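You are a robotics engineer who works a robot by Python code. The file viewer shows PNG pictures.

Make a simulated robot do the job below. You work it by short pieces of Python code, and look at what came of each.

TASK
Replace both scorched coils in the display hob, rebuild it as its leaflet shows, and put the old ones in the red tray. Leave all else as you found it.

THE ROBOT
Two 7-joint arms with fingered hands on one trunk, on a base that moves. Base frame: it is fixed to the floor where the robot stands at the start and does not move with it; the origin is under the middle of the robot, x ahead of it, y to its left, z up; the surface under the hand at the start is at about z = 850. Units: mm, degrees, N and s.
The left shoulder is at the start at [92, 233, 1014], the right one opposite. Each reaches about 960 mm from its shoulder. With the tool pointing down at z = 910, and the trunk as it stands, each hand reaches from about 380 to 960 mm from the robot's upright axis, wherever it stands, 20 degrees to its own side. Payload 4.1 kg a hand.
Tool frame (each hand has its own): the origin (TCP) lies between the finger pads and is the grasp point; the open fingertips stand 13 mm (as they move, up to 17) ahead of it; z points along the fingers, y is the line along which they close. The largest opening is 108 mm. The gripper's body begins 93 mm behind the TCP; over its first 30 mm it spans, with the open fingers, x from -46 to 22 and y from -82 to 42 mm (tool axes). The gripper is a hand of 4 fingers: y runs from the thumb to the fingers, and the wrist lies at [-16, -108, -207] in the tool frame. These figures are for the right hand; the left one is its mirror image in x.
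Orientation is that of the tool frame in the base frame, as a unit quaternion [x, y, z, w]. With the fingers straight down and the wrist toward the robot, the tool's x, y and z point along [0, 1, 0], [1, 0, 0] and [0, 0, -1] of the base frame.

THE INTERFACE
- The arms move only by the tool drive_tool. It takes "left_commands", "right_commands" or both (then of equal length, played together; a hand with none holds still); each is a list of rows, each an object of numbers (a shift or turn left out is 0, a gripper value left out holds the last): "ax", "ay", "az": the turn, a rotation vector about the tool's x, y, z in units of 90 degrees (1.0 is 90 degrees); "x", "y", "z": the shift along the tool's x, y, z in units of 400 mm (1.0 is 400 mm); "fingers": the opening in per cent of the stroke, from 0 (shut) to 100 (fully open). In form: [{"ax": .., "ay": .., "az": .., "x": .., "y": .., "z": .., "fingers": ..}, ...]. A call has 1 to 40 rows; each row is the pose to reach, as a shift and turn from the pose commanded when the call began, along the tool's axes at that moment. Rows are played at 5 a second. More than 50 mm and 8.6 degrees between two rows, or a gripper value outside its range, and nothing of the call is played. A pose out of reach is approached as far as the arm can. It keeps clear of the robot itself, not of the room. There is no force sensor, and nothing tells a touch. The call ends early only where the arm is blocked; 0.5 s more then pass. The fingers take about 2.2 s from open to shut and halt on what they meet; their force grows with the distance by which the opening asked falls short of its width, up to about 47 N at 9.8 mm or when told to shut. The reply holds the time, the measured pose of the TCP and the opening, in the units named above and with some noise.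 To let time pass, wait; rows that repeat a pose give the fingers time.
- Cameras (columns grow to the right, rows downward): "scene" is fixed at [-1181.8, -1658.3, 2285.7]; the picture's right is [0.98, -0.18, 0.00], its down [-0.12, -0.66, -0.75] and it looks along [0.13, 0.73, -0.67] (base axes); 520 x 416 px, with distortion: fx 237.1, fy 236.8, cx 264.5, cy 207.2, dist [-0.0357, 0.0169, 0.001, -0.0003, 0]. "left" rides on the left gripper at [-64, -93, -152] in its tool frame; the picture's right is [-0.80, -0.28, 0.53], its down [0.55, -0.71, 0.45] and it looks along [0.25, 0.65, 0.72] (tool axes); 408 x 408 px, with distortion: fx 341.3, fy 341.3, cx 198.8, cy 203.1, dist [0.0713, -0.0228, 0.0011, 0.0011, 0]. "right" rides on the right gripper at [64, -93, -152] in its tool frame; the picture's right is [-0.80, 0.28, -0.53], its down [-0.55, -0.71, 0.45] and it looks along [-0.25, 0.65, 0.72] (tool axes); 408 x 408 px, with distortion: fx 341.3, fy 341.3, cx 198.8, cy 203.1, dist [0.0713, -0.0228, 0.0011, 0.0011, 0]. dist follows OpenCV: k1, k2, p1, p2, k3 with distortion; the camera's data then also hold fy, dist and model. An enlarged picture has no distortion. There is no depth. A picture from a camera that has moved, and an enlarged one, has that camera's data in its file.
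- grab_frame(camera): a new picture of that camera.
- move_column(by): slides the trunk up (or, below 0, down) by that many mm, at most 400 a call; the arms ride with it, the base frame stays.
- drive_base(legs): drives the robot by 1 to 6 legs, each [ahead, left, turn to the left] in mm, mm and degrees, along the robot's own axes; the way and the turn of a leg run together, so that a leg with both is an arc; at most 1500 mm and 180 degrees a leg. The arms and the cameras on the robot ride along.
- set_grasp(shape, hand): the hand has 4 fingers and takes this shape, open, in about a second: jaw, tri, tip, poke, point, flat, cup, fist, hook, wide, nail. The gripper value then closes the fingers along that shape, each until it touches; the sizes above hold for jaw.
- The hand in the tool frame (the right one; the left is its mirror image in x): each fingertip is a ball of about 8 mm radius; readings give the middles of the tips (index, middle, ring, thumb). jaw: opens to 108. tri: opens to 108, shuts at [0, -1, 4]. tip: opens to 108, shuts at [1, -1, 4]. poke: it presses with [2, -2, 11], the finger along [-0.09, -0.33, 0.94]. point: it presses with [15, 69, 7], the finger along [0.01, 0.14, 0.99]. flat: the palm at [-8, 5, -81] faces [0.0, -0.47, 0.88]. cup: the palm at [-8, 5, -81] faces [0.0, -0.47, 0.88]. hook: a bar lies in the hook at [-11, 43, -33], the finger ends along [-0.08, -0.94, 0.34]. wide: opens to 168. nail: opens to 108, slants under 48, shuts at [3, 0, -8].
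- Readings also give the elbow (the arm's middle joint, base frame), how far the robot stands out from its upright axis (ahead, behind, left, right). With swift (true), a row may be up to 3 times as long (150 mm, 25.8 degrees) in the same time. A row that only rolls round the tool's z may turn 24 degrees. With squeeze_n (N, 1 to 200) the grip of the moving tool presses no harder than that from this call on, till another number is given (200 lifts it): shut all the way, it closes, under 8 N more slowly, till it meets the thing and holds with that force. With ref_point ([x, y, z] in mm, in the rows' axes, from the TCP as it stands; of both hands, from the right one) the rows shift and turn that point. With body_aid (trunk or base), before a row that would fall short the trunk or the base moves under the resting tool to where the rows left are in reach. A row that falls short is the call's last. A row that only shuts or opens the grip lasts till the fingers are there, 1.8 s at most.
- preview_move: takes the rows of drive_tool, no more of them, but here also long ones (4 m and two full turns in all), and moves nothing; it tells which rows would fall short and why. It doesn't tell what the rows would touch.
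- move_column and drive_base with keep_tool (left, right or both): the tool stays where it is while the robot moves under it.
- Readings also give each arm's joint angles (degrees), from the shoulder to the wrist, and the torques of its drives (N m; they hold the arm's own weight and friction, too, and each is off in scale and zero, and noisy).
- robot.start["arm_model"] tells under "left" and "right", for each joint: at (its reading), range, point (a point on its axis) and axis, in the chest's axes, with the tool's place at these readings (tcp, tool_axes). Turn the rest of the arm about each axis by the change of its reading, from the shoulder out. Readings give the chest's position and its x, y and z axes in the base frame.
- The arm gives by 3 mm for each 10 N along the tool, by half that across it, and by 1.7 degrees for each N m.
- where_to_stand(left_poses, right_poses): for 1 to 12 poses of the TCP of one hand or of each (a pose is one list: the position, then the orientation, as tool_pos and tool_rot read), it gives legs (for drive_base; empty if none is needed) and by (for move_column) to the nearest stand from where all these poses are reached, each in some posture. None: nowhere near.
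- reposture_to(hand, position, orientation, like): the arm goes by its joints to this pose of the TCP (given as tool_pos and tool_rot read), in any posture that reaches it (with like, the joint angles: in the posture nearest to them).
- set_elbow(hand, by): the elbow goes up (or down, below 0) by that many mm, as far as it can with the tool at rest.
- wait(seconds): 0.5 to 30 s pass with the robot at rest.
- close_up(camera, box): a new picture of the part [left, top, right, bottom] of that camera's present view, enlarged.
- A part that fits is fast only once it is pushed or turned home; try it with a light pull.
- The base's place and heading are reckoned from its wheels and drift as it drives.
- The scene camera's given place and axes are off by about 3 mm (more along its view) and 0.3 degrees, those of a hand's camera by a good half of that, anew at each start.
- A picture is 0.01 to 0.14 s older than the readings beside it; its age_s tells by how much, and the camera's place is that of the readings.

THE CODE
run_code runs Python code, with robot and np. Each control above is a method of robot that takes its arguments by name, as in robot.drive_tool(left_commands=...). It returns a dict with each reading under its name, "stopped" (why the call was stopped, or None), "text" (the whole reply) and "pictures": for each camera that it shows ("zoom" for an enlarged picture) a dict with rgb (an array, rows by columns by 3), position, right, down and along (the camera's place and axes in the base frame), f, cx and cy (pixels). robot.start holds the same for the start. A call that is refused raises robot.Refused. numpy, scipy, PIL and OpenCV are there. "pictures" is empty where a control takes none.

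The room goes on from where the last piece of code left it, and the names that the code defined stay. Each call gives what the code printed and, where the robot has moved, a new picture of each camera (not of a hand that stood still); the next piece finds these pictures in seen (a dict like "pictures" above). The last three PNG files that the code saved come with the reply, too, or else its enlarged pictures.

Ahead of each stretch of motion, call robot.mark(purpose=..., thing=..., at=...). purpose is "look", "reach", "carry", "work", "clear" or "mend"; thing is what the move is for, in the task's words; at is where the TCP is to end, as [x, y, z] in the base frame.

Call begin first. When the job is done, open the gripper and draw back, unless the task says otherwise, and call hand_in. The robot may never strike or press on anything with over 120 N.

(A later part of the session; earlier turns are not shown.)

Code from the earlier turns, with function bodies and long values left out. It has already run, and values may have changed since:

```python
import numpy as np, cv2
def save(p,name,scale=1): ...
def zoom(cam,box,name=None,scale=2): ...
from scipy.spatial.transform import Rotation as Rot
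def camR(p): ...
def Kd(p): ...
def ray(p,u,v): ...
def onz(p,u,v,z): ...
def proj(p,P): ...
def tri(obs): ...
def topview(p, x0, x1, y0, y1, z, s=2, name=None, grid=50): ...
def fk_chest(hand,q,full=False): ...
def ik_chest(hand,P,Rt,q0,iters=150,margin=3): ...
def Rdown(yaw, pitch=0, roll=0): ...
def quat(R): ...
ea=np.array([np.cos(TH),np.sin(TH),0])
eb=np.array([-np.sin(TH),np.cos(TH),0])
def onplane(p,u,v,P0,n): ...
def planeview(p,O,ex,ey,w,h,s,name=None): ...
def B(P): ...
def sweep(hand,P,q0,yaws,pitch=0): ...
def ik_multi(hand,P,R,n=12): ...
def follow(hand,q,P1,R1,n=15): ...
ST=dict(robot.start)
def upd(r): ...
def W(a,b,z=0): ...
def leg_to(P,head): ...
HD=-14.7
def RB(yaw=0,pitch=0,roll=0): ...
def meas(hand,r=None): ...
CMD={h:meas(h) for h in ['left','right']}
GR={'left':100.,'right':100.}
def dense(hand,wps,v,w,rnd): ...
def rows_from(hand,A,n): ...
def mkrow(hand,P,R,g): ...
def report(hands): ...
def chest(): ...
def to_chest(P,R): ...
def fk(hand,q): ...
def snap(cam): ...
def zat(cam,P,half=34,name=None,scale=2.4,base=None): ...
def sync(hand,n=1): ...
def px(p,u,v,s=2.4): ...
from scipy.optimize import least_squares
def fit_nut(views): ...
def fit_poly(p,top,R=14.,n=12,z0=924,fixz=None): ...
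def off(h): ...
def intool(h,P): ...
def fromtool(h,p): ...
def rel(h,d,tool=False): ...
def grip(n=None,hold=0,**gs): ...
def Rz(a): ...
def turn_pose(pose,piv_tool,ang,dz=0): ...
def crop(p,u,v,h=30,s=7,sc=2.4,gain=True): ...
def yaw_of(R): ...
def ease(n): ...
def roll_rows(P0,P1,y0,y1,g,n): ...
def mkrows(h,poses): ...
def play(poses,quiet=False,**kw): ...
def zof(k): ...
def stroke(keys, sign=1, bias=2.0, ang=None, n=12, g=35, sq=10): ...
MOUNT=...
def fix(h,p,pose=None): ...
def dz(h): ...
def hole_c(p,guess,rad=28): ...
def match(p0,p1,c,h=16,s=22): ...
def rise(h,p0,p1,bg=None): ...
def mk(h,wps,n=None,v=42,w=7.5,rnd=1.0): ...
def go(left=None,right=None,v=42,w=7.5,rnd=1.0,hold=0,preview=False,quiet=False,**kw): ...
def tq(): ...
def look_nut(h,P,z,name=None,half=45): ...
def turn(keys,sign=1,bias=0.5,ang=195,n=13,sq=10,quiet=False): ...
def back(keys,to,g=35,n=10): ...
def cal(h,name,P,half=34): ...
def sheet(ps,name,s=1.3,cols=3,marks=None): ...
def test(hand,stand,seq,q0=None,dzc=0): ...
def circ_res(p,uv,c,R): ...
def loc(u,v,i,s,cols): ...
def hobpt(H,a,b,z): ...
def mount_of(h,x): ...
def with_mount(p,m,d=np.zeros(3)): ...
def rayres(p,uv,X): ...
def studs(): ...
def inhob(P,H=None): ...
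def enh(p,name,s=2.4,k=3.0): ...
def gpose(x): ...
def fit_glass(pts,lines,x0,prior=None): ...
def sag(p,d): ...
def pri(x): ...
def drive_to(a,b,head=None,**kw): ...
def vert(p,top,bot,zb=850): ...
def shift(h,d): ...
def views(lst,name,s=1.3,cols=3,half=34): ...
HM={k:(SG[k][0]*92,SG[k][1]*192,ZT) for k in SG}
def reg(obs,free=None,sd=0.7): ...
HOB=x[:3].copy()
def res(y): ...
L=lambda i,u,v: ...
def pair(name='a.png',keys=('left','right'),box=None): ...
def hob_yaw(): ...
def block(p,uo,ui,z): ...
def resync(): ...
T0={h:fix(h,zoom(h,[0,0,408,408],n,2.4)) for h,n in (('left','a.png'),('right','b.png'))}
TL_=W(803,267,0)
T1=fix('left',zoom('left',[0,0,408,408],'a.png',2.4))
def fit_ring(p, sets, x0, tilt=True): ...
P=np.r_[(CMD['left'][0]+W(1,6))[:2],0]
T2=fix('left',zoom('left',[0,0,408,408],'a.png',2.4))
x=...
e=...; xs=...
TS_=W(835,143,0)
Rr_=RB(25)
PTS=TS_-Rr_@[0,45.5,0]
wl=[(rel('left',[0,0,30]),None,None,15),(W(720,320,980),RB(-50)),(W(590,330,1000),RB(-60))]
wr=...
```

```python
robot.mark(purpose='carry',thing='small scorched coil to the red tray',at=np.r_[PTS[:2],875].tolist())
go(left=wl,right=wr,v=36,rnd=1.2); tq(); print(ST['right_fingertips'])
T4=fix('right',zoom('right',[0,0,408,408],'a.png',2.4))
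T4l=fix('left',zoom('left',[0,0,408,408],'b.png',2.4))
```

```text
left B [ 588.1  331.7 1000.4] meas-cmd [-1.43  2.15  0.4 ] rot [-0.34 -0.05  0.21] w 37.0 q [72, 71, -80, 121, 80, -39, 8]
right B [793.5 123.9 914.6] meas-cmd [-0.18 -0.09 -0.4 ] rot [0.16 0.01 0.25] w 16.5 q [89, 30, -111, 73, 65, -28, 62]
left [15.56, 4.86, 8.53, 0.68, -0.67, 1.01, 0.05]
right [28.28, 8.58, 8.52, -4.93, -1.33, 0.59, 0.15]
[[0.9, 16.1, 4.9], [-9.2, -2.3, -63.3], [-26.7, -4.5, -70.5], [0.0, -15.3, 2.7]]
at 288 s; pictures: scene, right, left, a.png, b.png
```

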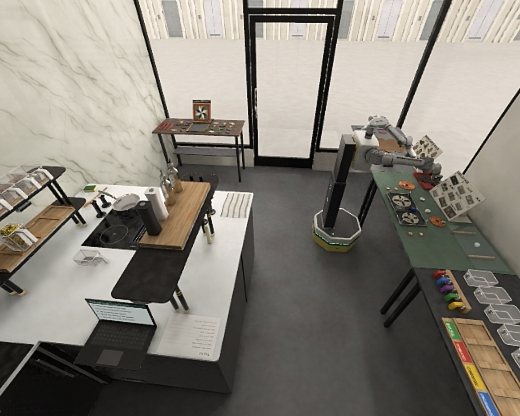

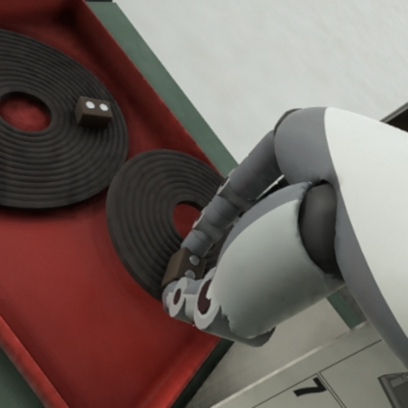

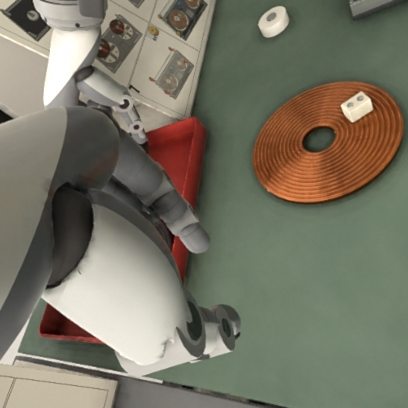

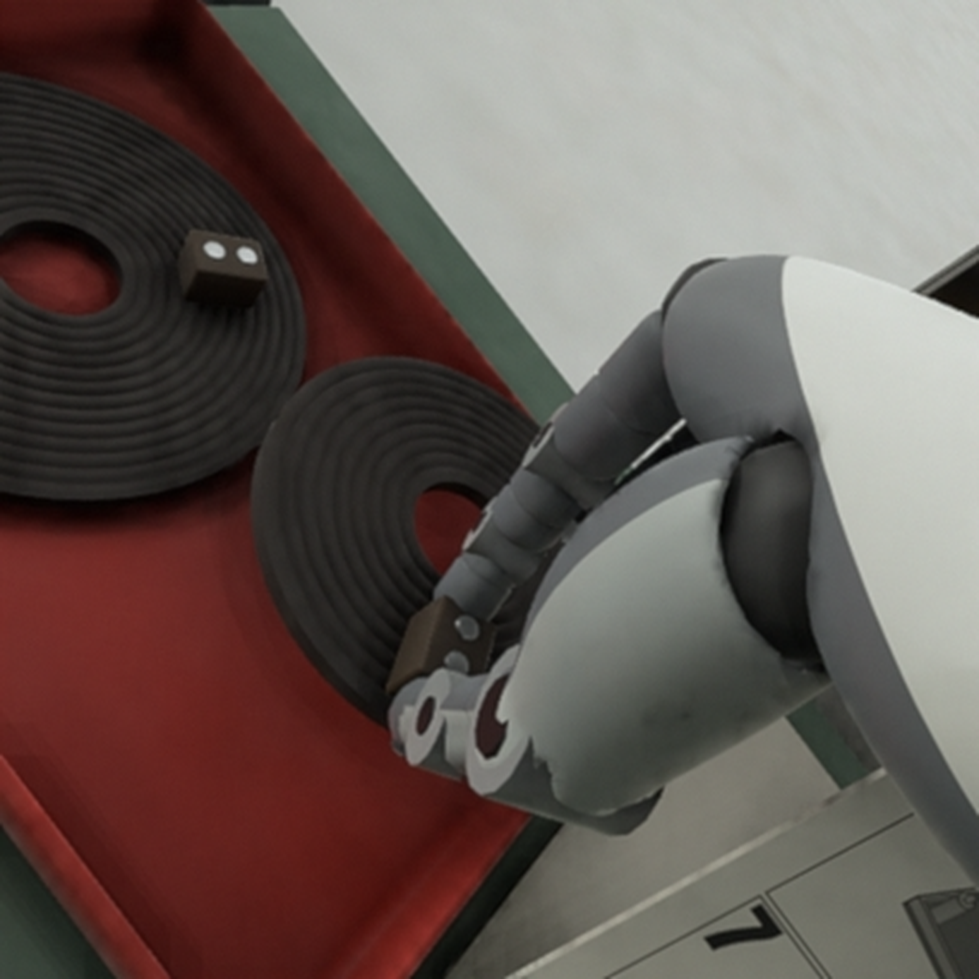

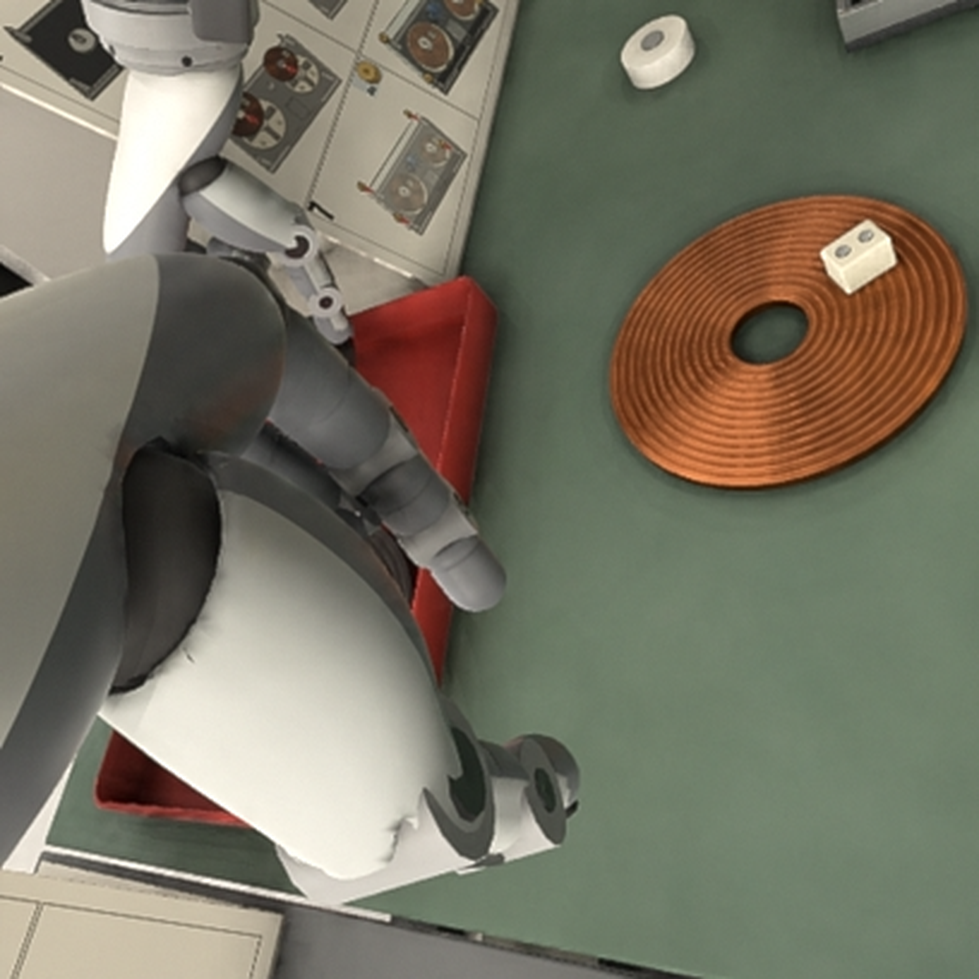

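```python
print('large',B(onz(*px(T4,57,268),860.5)),'blk',[B(onz(*px(T4,*u),875.5)) for u in [(214,249),(248,255)]])
for z in (880,884): print(z,'far',[B(onz(*px(T4,*u),z))[:2] for u in [(230,35),(400,260),(530,420)]],'right',[B(onz(*px(T4,*u),z))[:2] for u in [(530,818),(412,975)]])
def fit_coil(p,R_,top,bot,screws,x0,th=6.5,hole=[]):
    # x: centre of the top face, heading of the block, two tilts
    def res(x):
        Rr=Rot.from_rotvec(np.radians(x[4]*ea+x[5]*eb)).as_matrix()@Rz(HD+x[3]); n=Rr[:,2]; out=[]
        for rr,dz_,pts_ in ((R_,-1.5,top),(R_,-th,bot),(16,-1.5,hole)):
            c=x[:3]+n*dz_
            for u in pts_: out.append(np.linalg.norm(onplane(*px(p,*u),c,n)-c)-rr)
        for rr,u in screws: out+=rayres(p,px(p,*u)[1:],x[:3]+Rr@[rr,0,14.5])
        return np.array(out)
    s=least_squares(res,np.r_[x0,0,0]); return s.x,s.fun.round(1)
xs,e=fit_coil(T4,57.7,[(390,357),(470,380),(530,420),(320,373)],[(251,500),(270,590),(325,668),(385,722)],[(39,(466,627))],np.r_[TS_[:2],900,-155]); print(B(xs[:3]),xs[3:],e)
NL1=fix('left',zoom('left',[245,70,408,215],'a.png',2.4))
```

```text
large [802.2 275.5 860.5] blk [array([840.1, 259.5, 875.5]), array([849.6, 254.5, 875.5])]
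880 far [array([901.4, 336.2]), array([899.9, 234.5]), array([902.6, 163. ])] right [array([805.5,  75.4]), array([756.7,  74. ])]
884 far [array([896.7, 332. ]), array([895.3, 232.6]), array([897.9, 162.5])] right [array([802.9,  76.8]), array([755.2,  75.5])]
[831.9 145.2 899.1] [-151.63   -1.06    4.26] [ 0.2 -0.3  0.2  0.   0.1  0.2 -0.7  0.3  0.1 -0.2]
at 288 s; pictures: a.png
```

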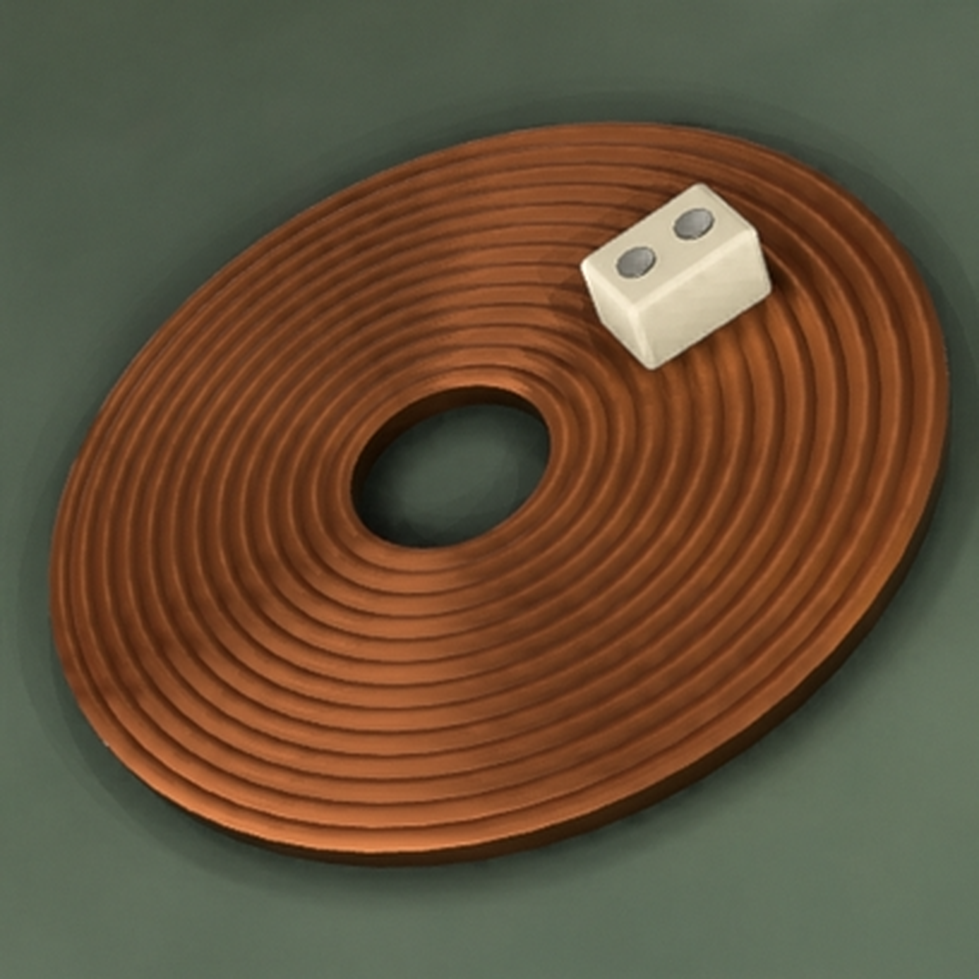

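```python
P=np.r_[(CMD['right'][0]+W(0,-2.5))[:2],0]
go(right=[(P+[0,0,885],None,None,9),(P+[0,0,874.3],None,None,4)],rnd=0.6); tq()
robot.mark(purpose='clear',thing='small scorched coil',at=(P+[0,0,920]).tolist())
play({'right':[(rel('right',[0,0,0.7]),CMD['right'][1],32)]*3})
T5=fix('right',zoom('right',[0,0,408,408],'a.png',2.4))
# the new large coil, from the left camera
def res(x):
    out=[]
    for rr,z,pts_ in ((x[2],x[3],[(400,165),(620,121),(790,160),(920,280),(200,280),(70,480),(110,745),(350,853),(600,795),(850,615)]),(x[2],850,[(370,865),(600,812),(850,637),(250,845)]),(x[4],x[3],[(351,490),(410,547),(500,520),(551,440),(480,385),(400,412)]),(x[4],850,[(420,425),(490,404)])):
        out+=[circ_res(NL1,px(NL1,*u)[1:],np.r_[x[:2],z],rr) for u in pts_]
    return out
s=least_squares(res,[*W(575,143)[:2],73,855,16]); print(B([*s.x[:2],0]),s.x[2:],np.round(s.fun,1))
cn=np.r_[s.x[:2],0]
for z in (869.5,870.5,871.5): 
    b_=block(NL1,px(NL1,694,223)[1:],px(NL1,635,262)[1:],z); print(z,B(b_[0]),b_[1:],np.linalg.norm((b_[0]-cn)[:2]),np.degrees(np.arctan2(*(b_[0]-cn)[1::-1]))-HD)
```

```text
right B [793.9 123.1 876.2] meas-cmd [0.64 1.43 1.9 ] rot [ 0.26 -0.22  0.41] w 16.3 q [84, 27, -110, 69, 61, -26, 63]
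left [15.12, 5.45, 10.66, 0.29, -0.56, 1.19, 0.0]
right [25.49, 8.23, 6.05, -3.46, -0.87, 0.25, 0.0]
right B [795.1 121.5 874.6] meas-cmd [ 1.44 -0.47 -0.4 ] rot [ 0.26 -0.22  0.25] w 38.3 q [84, 27, -110, 69, 61, -26, 63]
[572.3 140.9   0. ] [ 73.07 855.37  16.3 ] [-0.4  0.3  0.   0.7  1.2 -0.7  0.2  1.1 -1.1 -0.3  0.5 -1.6 -0.7  0.7 -0.2  0.4  0.2  0.9  0.1 -0.6 -0.9  0.1]
869.5 [533.8 118.  869.5] (np.float64(-151.43392850864828), np.float64(10.251757747067971)) 44.87775891829936 -148.83001050430872
870.5 [533.6 118.9 870.5] (np.float64(-151.43392850864848), np.float64(10.215027788871181)) 44.54004977972868 -149.9563464517543
871.5 [533.5 119.8 871.5] (np.float64(-151.43392850864817), np.float64(10.178297830674527)) 44.21981202923194 -151.09944336712027
at 292 s; pictures: scene, right, a.png
```

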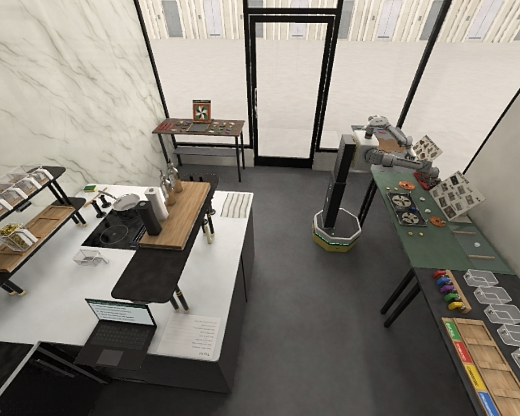

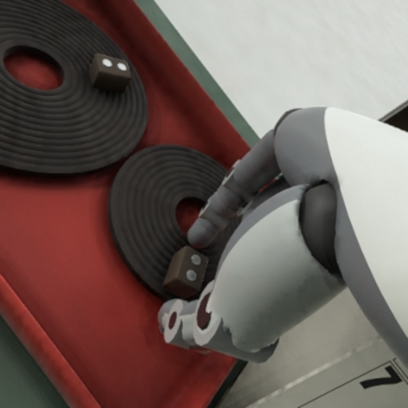

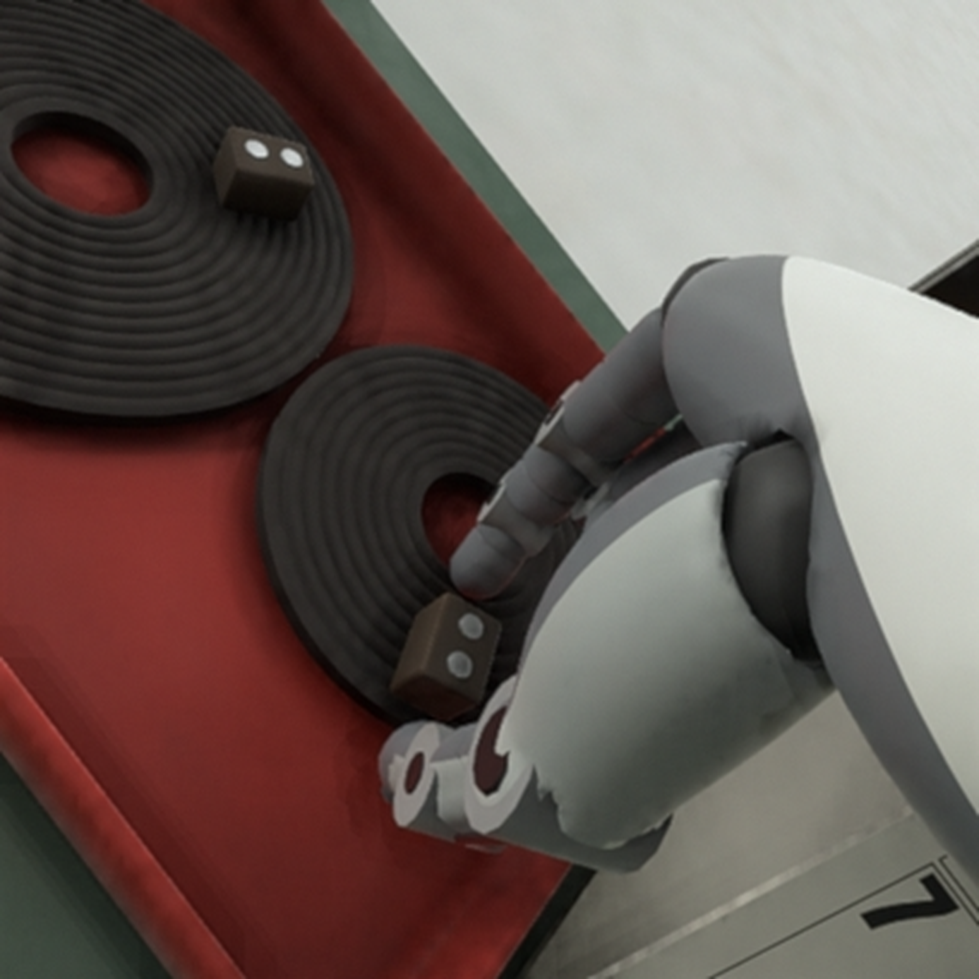

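```python
b_=block(NL1,px(NL1,694,223)[1:],px(NL1,635,262)[1:],871.8)
PN_=np.r_[b_[0][:2],870.4]; RN_=RB(b_[1])
wr=[(rel('right',[0,0,35]),None,None,15),(W(700,60,990),RB(35)),(W(560,-90,1000),RB(70)),(W(480,-115,1000),RB(88))]
wl=[(W(585,300,995),RB(-85),None,6),(PN_+W(10,40,90),RB(-140),30),(PN_+[0,0,45],RN_,30),(PN_+[0,0,26],None,30,12)]
assert go(left=wl,right=wr,preview=True)
robot.mark(purpose='reach',thing='new large coil',at=PN_.tolist())
go(left=wl,right=wr)
N2=views([('left','blk',PN_),('right','blk',PN_)],'a.png',s=2,cols=2,half=45)
```

```text
18 rows; every row is in reach
left B [532.3 119.2 898.5] meas-cmd [-1.37 -0.63  2.1 ] rot [ 0.09 -0.07  0.42] w 32.4 q [74, 26, -75, 84, 115, -79, -86]
right B [ 482.5 -116.2 1001.2] meas-cmd [ 2.08 -1.8   1.2 ] rot [0.03 0.23 0.02] w 36.8 q [90, 85, -102, 126, 125, -38, -52]
at 297 s; pictures: scene, right, left, a.png
```

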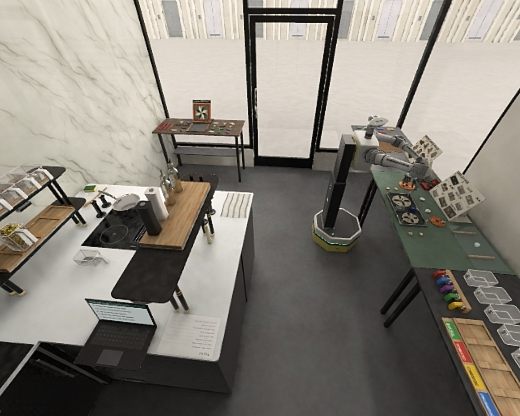

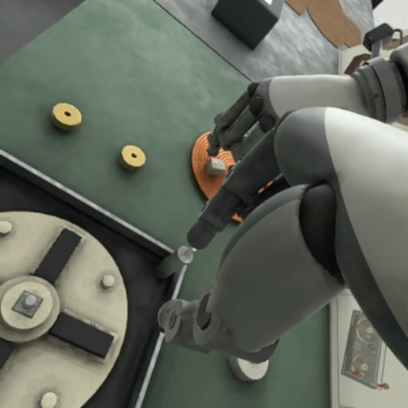

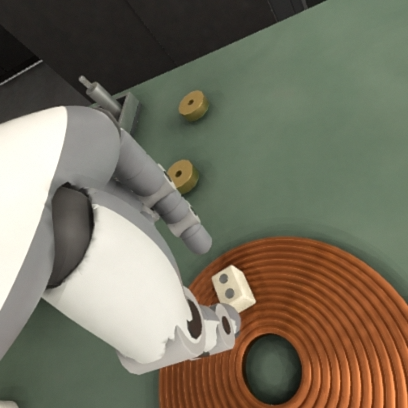

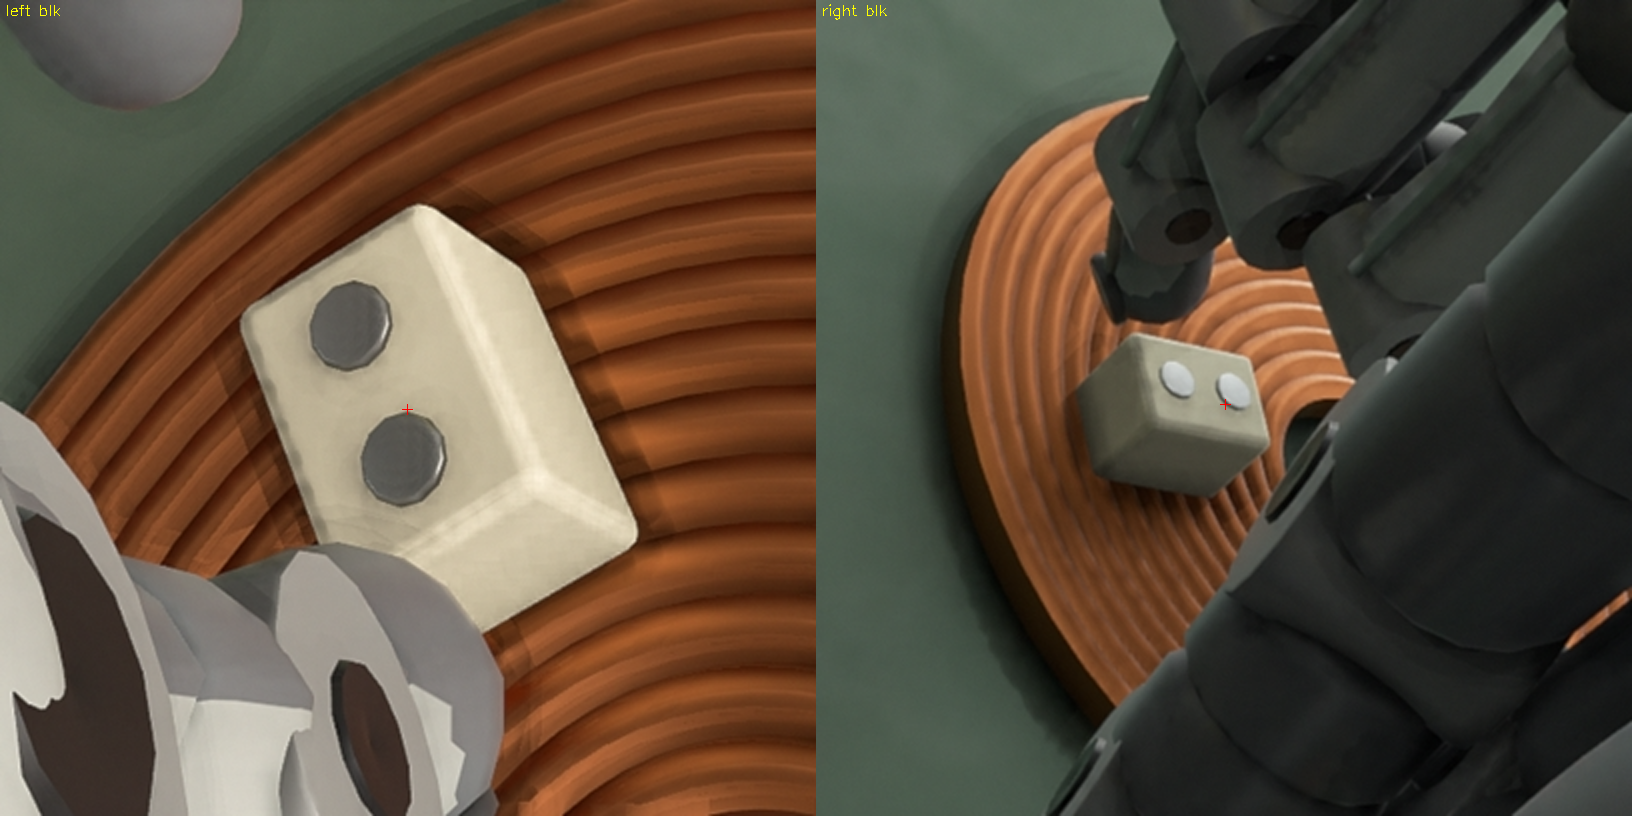

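```python
shift('left',[0,0,0.7]); N2[0]=fix('left',N2[0])
for z in (871,872,873): b_=block(N2[0],loc(350,325,0,2,2),loc(403,459,0,2,2),z); print(z,B(b_[0]),b_[1:])
b_=block(N2[0],loc(350,325,0,2,2),loc(403,459,0,2,2),872)
RN_=RB(b_[1]); PN_=np.r_[b_[0][:2],870.2]-RN_@[0.2,0.0,0]
go(left=[(PN_+[0,0,18],RN_,30),(PN_,None,30,8)],v=10,rnd=0.6); tq()
pair('a.png',('left',))
grip(n=34,left=0,hold=3); tq()
N3=fix('left',zoom('left',[125,200,408,408],'b.png',2.4))
robot.mark(purpose='carry',thing='new large coil',at=(PN_+[0,0,110]).tolist())
go(left=[(PN_+[0,0,20],None,None,5),(PN_+[0,0,110],None)],v=22); tq(); print(ST['left_fingertips'])
N4=fix('left',zoom('left',[125,200,408,408],'c.png',2.4))
```

```text
871 [532.2 117.6 871. ] (np.float64(-151.21126376276536), np.float64(10.078531896407021))
872 [532.5 118.2 872. ] (np.float64(-151.2112637627653), np.float64(10.020845221042357))
873 [532.8 118.8 873. ] (np.float64(-151.21126376276527), np.float64(9.963158545677697))
left B [532.3 116.4 871.4] meas-cmd [-0.53 -1.92  1.2 ] rot [0.16 0.02 0.2 ] w 32.8 q [72, 24, -76, 82, 114, -78, -87]
left [18.22, 2.92, 7.8, 1.97, -0.12, 0.31, -0.09]
right [14.62, 3.6, 8.05, -1.96, -0.5, 0.42, 0.06]
left B [532.5 116.3 870.9] meas-cmd [-0.43 -2.02  0.7 ] rot [ 0.09 -0.07  0.2 ] w 15.9 q [72, 24, -76, 82, 114, -78, -87]
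  tips [[-0.5, 14.7, 3.4], [8.5, -4.0, -58.2], [27.4, -6.7, -67.6], [-0.4, -16.6, 3.4]]
left [17.69, 3.17, 7.21, 2.48, 0.21, -0.54, 0.13]
right [14.86, 4.98, 7.6, -2.21, -0.5, 0.33, -0.03]
left B [531.3 117.1 979.9] meas-cmd [-1.33 -1.02 -0.3 ] rot [0.03 0.41 0.29] w 14.6 q [79, 29, -70, 88, 120, -83, -80]
left [20.62, 5.17, 10.52, 1.77, 0.12, 0.07, -0.02]
right [15.48, 4.51, 8.29, -1.77, -0.56, 0.43, 0.1]
[[-0.4, 13.8, 4.2], [8.6, -3.7, -63.0], [26.4, -4.2, -71.3], [-1.0, -16.9, 2.5]]
at 302 s; pictures: scene, left, a.png, b.png, c.png
```

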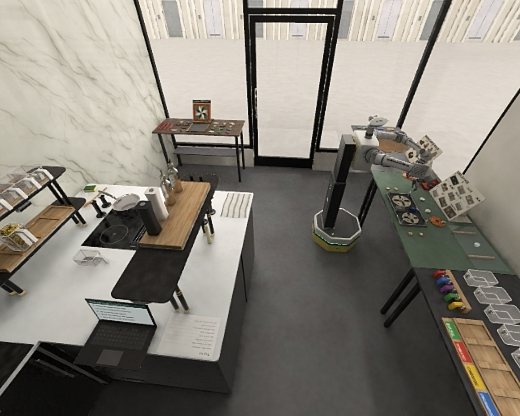

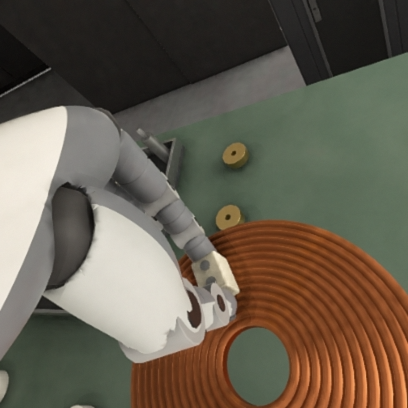

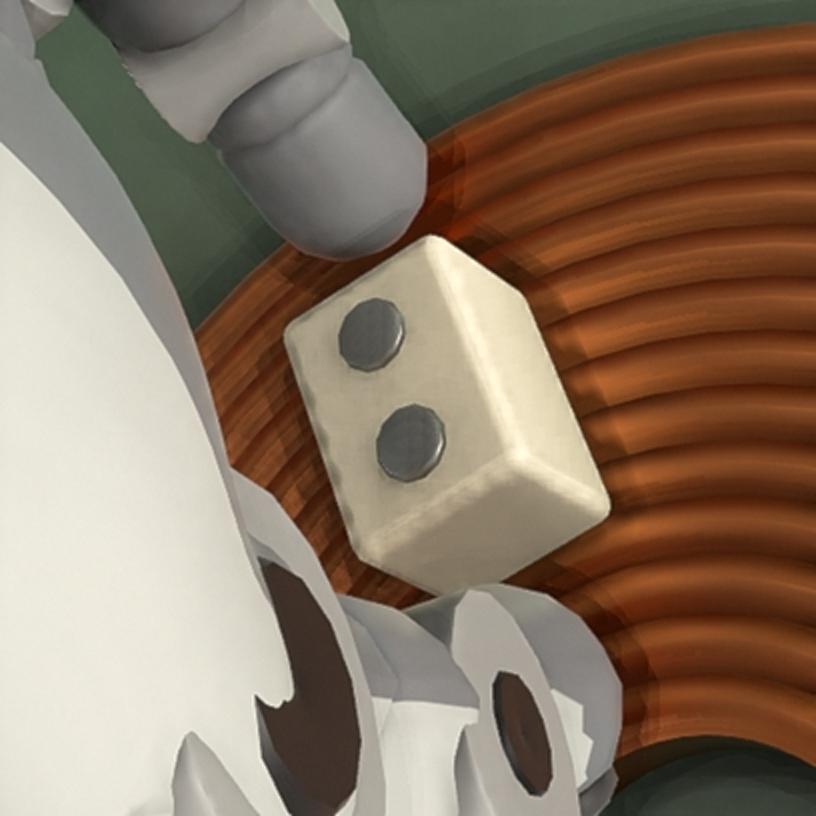

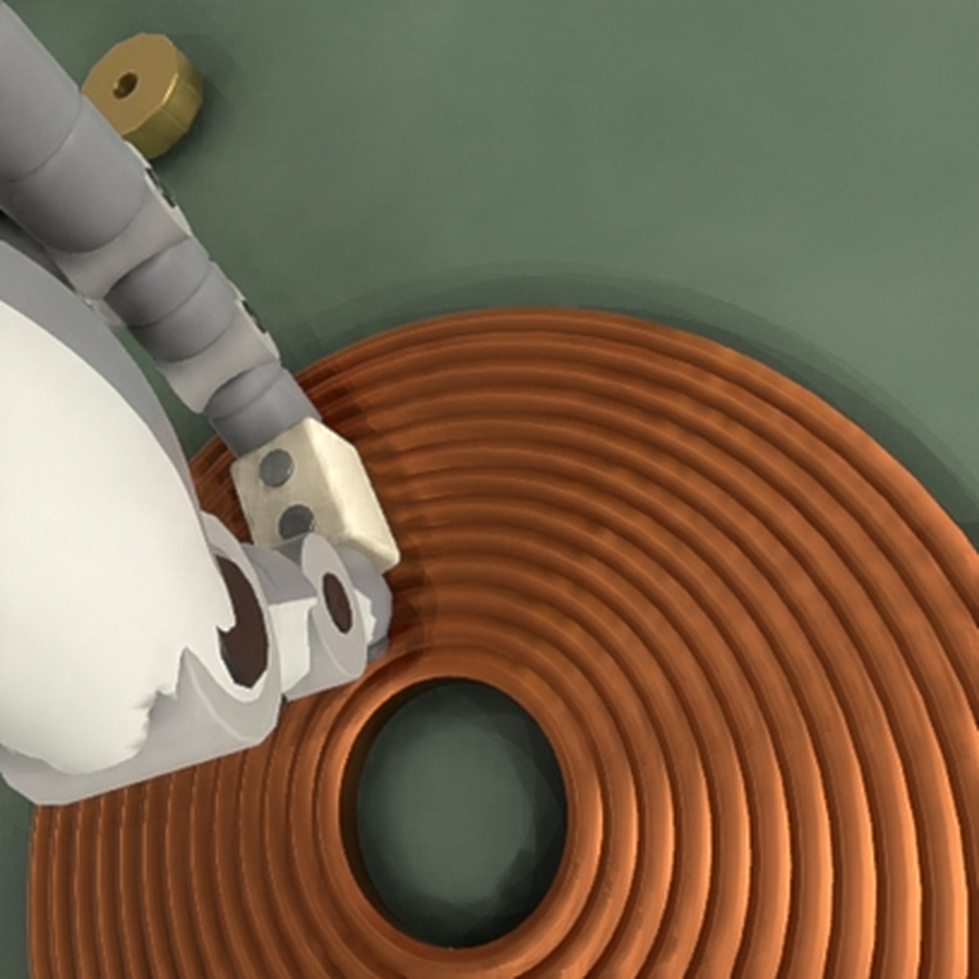

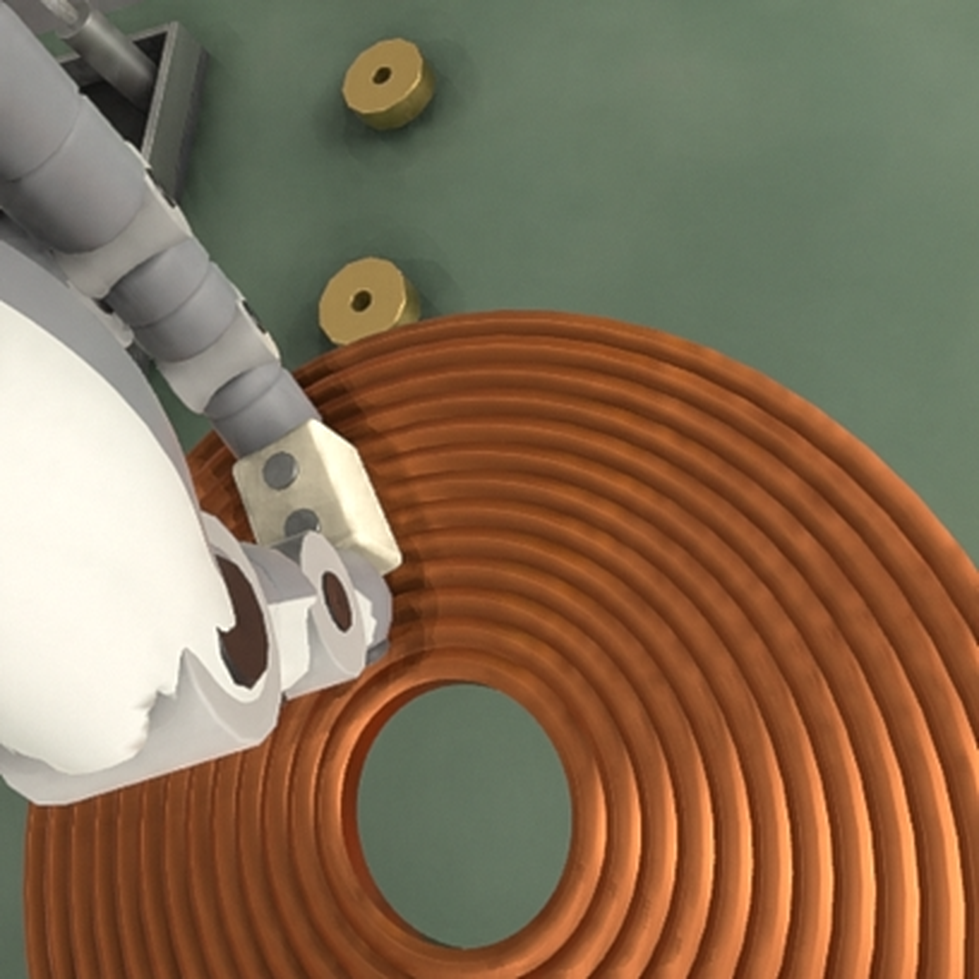

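```python
import inspect
print({h:(np.round(B(CMD[h][0]),1), yaw_of(CMD[h][1]) if True else 0) for h in CMD}, GR)
print(ST['text'])
```

```text
{'left': (array([532.4, 118.4, 980.2]), np.float64(-151.2112637627653)), 'right': (array([ 480., -115., 1000.]), np.float64(88.0))} {'left': 0.0, 'right': 31.99999999999999}
t: 302.3
left_tool_pos: [543.8, -17.8, 979.9]
left_tool_rot: [0.79, -0.613, -0.003, 0.002]
left_grip_width: 14.6
left_shape: tip
left_fingertips: [[-0.4, 13.8, 4.2], [8.6, -3.7, -63.0], [26.4, -4.2, -71.3], [-1.0, -16.9, 2.5]]
left_joint angles: [79.2, 29.2, -70.5, 88.4, 120.0, -82.7, -80.3]
left_joint torques: [20.62, 5.17, 10.52, 1.77, 0.12, 0.07, -0.02]
left_elbow: [554.2, 322.9, 1232.2]
right_tool_pos: [438.8, -232.3, 1001.1]
right_tool_rot: [0.145, 0.989, 0.001, -0.002]
right_grip_width: 36.8
right_shape: tip
right_fingertips: [[0.1, 24.8, 3.9], [-9.3, -3.5, -52.0], [-27.6, -7.8, -60.5], [-2.1, -25.5, 3.5]]
right_joint angles: [90.2, 85.0, -101.9, 125.5, 124.4, -37.8, -52.6]
right_joint torques: [15.48, 4.51, 8.29, -1.77, -0.56, 0.43, 0.1]
right_elbow: [144.8, -460.3, 1374.0]
left joints allow a turn about the tool's z of: [120.0, -220.0]
trunk travel left (down, up): [-762.0, 178.0]
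robot x, y, heading: [25.9, 148.3, -14.2]
stands out: [706.0, 289.0, 363.0, 647.0]
chest position: [31.9, 144.2, 1257.9]
chest axes: [[0.969, -0.2471, -0.0048], [0.2471, 0.969, 0.0016], [0.0043, -0.0027, 1.0]]
at 302 s; pictures: none, as the robot has not moved
```

```python
p=snap('scene'); 
zs=zat('scene',W(520,-240,870),70,'scene_z.png',2.4,base=p)
save(snap('left'),'l.png',2.4); save(snap('right'),'r.png',2.4)
```

```text
at 302 s; pictures: scene_z.png, l.png, r.png
```

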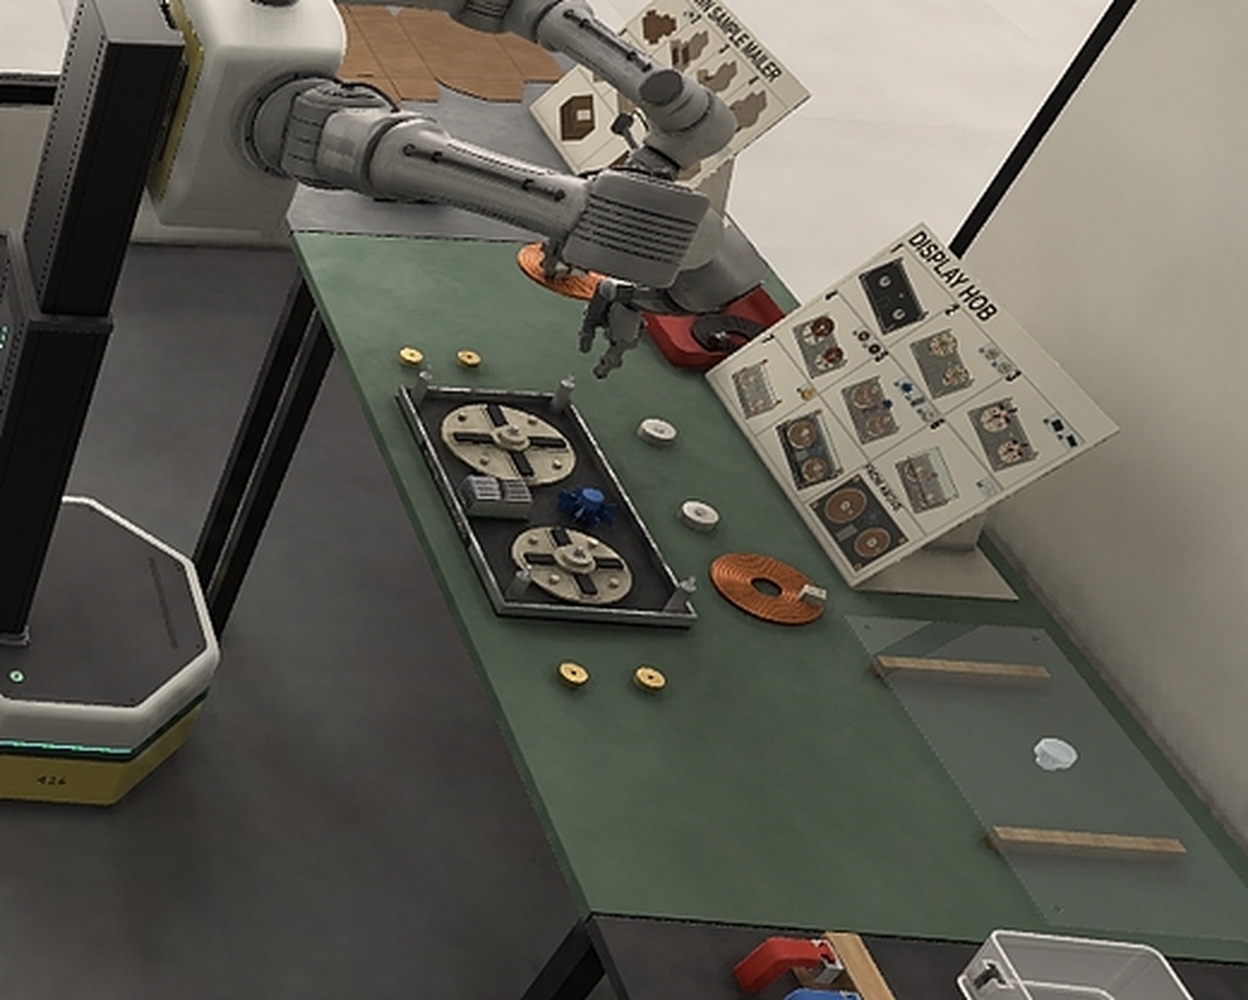

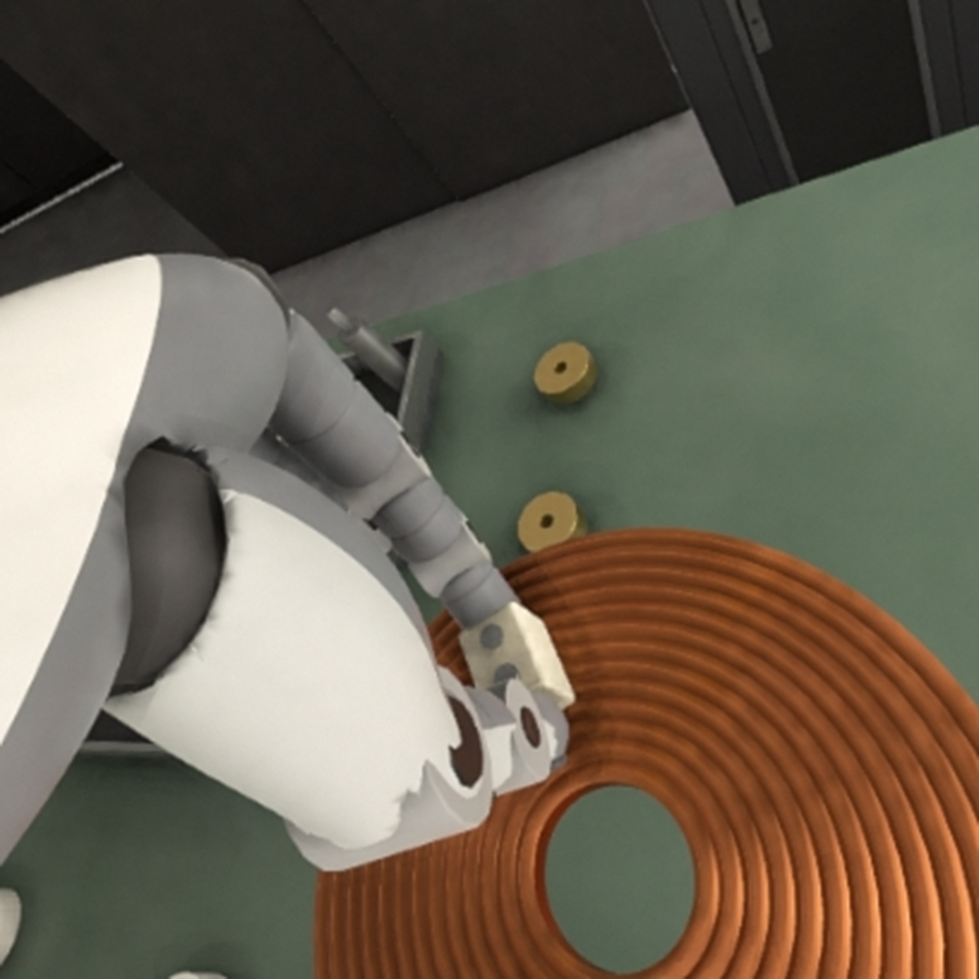

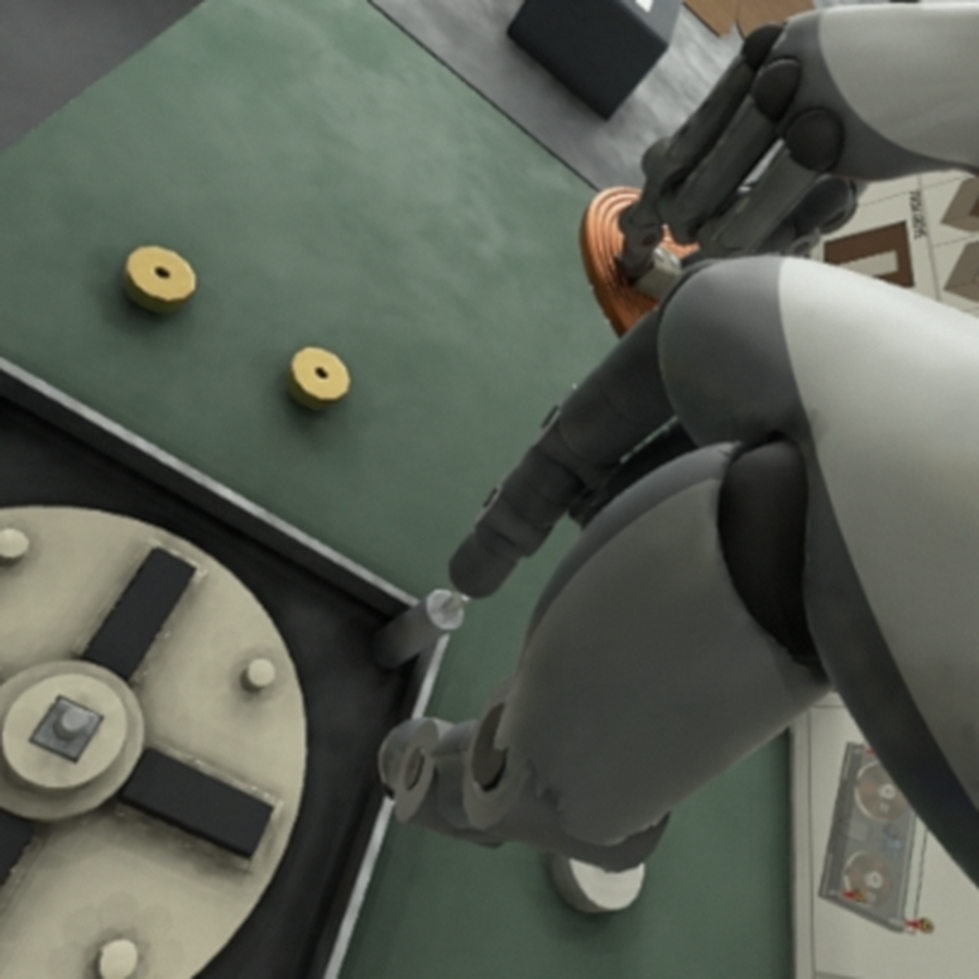

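```python
yawL=hob_yaw()-90
tgt=hobpt(HOB,0,61,980)
dv=W(-78,-302)-np.r_[ST['robot x, y, heading'][:2],0]
pre=tgt-dv; pre[2]=975
print(yawL,B(tgt),B(pre))
robot.mark(purpose='carry',thing='new large coil',at=[float(v) for v in hobpt(HOB,0,61,896)])
if go(left=[(pre,RB(yawL),None)],preview=True):
    go(left=[(pre,RB(yawL),None)],v=32,w=6.5)
    drive_to(-78,-302)
```

```text
-90.84094879599729 [ 416.6 -179.6  980. ] [483.  272.6 975. ]
11 rows; every row is in reach
left B [483.  272.1 974.9] meas-cmd [-0.08 -0.4  -0.1 ] rot [-0.18  0.37  0.03] w 14.8 q [71, 68, -79, 130, 94, -42, -20]
leg [ -67.3 -452.     0. ] now [ -76.  -302.3    0. ] -13.9
left B [ 419.2 -182.9  975.2] meas-cmd [-0.19 -5.77  0.2 ] rot [-0.2   0.26 -0.05] w 14.9 q [71, 67, -79, 130, 95, -42, -20]
right B [ 419.7 -570.9 1000. ] meas-cmd [ 1.2  -6.56  0.  ] rot [0.16 0.32 0.19] w 36.8 q [92, 85, -103, 125, 126, -38, -53]
at 309 s; pictures: scene, right, left
```

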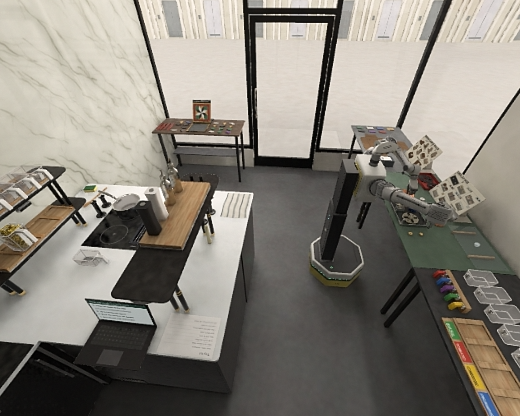

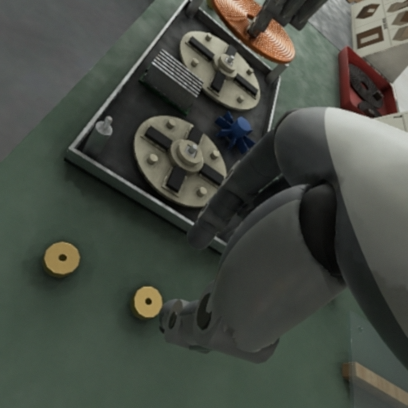

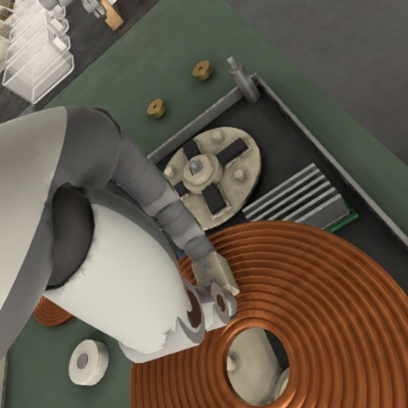

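```python
def avg(n=6):
    rs=[robot.grab_frame(camera='left') for i in range(n)]
    if 'left_tool_pos' not in rs[0]:
        print(rs[0].keys()); return None
    out={}
    for h in CMD:
        P=np.mean([r[h+'_tool_pos'] for r in rs],0); R=Rot.from_quat([r[h+'_tool_rot'] for r in rs]).mean().as_matrix()
        out[h]=(P,R); print(h,'B',B(P),'meas-cmd',(P-CMD[h][0]).round(2),'rot',np.degrees(Rot.from_matrix(R@CMD[h][1].T).as_rotvec()).round(2))
    print('base',np.mean([r['robot x, y, heading'] for r in rs],0))
    return out
A=avg()
print(HM)
```

```text
dict_keys(['stopped', 'text', 'taken', 'pictures'])
{'FL': (92, 192, 919.3), 'FR': (92, -192, 919.3), 'NL': (-92, 192, 919.3), 'NR': (-92, -192, 919.3), 'capL': (0, 105, 899.4), 'capR': (0.3, -125.3, 899.4)}
at 309 s; pictures: none, as the robot has not moved
```

```python
NOM={'left':np.array([-64,-93,-152.]),'right':np.array([64,-93,-152.])}
def camavg(h,n=8):
    ps=[snap(h) for i in range(n)]
    pos=np.mean([p['position'] for p in ps],0); 
    Rc=Rot.from_matrix([np.array([p['right'],p['down'],p['along']]).T for p in ps]).mean().as_matrix()
    return pos,Rc,np.std([p['position'] for p in ps],0)
for h in CMD:
    pos,Rc,sd=camavg(h); m=MOUNT[h]; Rm=np.array([m['right'],m['down'],m['along']]).T
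    R=Rc@Rm.T; P=pos-R@m['position']
    print(h,sd.round(2),B(P),(P-CMD[h][0]).round(2),np.degrees(Rot.from_matrix(R@CMD[h][1].T).as_rotvec()).round(2), m['position'])
print(ST['text'])
```

```text
left [0. 0. 0.] [ 416.3 -180.1  977.8] [-2.23 -2.32  2.8 ] [-0.27  0.29  0.01] [ -61.97  -89.71 -148.61]
right [0. 0. 0.] [ 417.3 -569.  1001.7] [-0.65 -4.14  1.69] [ 0.05  0.1  -0.19] [  62.14  -94.46 -152.82]
t: 308.6
left_tool_pos: [361.0, -280.8, 975.2]
left_tool_rot: [0.991, -0.133, -0.002, 0.002]
left_grip_width: 14.9
left_shape: tip
left_fingertips: [[-0.4, 13.8, 4.2], [8.6, -3.7, -63.0], [26.4, -4.2, -71.3], [-1.0, -16.9, 2.5]]
left_joint angles: [70.9, 67.4, -78.7, 129.5, 94.6, -42.3, -20.4]
left_joint torques: [15.39, 4.51, 9.61, 1.08, -0.33, 1.48, -0.04]
left_elbow: [315.3, 144.2, 1269.2]
right_tool_pos: [265.7, -656.9, 1000.0]
right_tool_rot: [0.141, 0.99, 0.001, -0.003]
right_grip_width: 36.8
right_shape: tip
right_fingertips: [[0.1, 24.8, 3.9], [-9.3, -3.5, -52.0], [-27.6, -7.8, -60.5], [-2.1, -25.5, 3.5]]
right_joint angles: [91.6, 85.0, -103.0, 125.4, 125.5, -37.9, -53.2]
right_joint torques: [14.0, 3.75, 8.11, -2.13, -0.49, 0.38, 0.04]
right_elbow: [-30.4, -887.8, 1373.4]
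trunk travel left (down, up): [-760.0, 180.0]
robot x, y, heading: [-148.3, -274.2, -13.9]
stands out: [560.0, 289.0, 595.0, 644.0]
chest position: [-143.9, -280.0, 1253.2]
chest axes: [[0.9701, -0.2426, -0.0041], [0.2426, 0.9701, 0.0003], [0.0039, -0.0013, 1.0]]
at 309 s; pictures: none, as the robot has not moved
```

```python
for h in CMD: shift(h,[0.4,-6.0,0])
HM['pinL']=(0,105,893); HM['pinR']=(0.3,-125.3,893)
L=[('left','NR',hobpt(HOB,*HM['NR'])),('left','pinR',hobpt(HOB,*HM['pinR'])),('right','NR',hobpt(HOB,*HM['NR'])),('right','pinR',hobpt(HOB,*HM['pinR'])),('right','pinL',hobpt(HOB,*HM['pinL'])),('right','NL',hobpt(HOB,*HM['NL']))]
V=views(L,'v.png',1.3,3,34)
N5=fix('left',zoom('left',[125,200,408,408],'n5.png',2.4))
N5r=fix('right',zoom('right',[190,0,326,136],'n5r.png',2.4))
```

```text
at 309 s; pictures: v.png, n5.png, n5r.png
```

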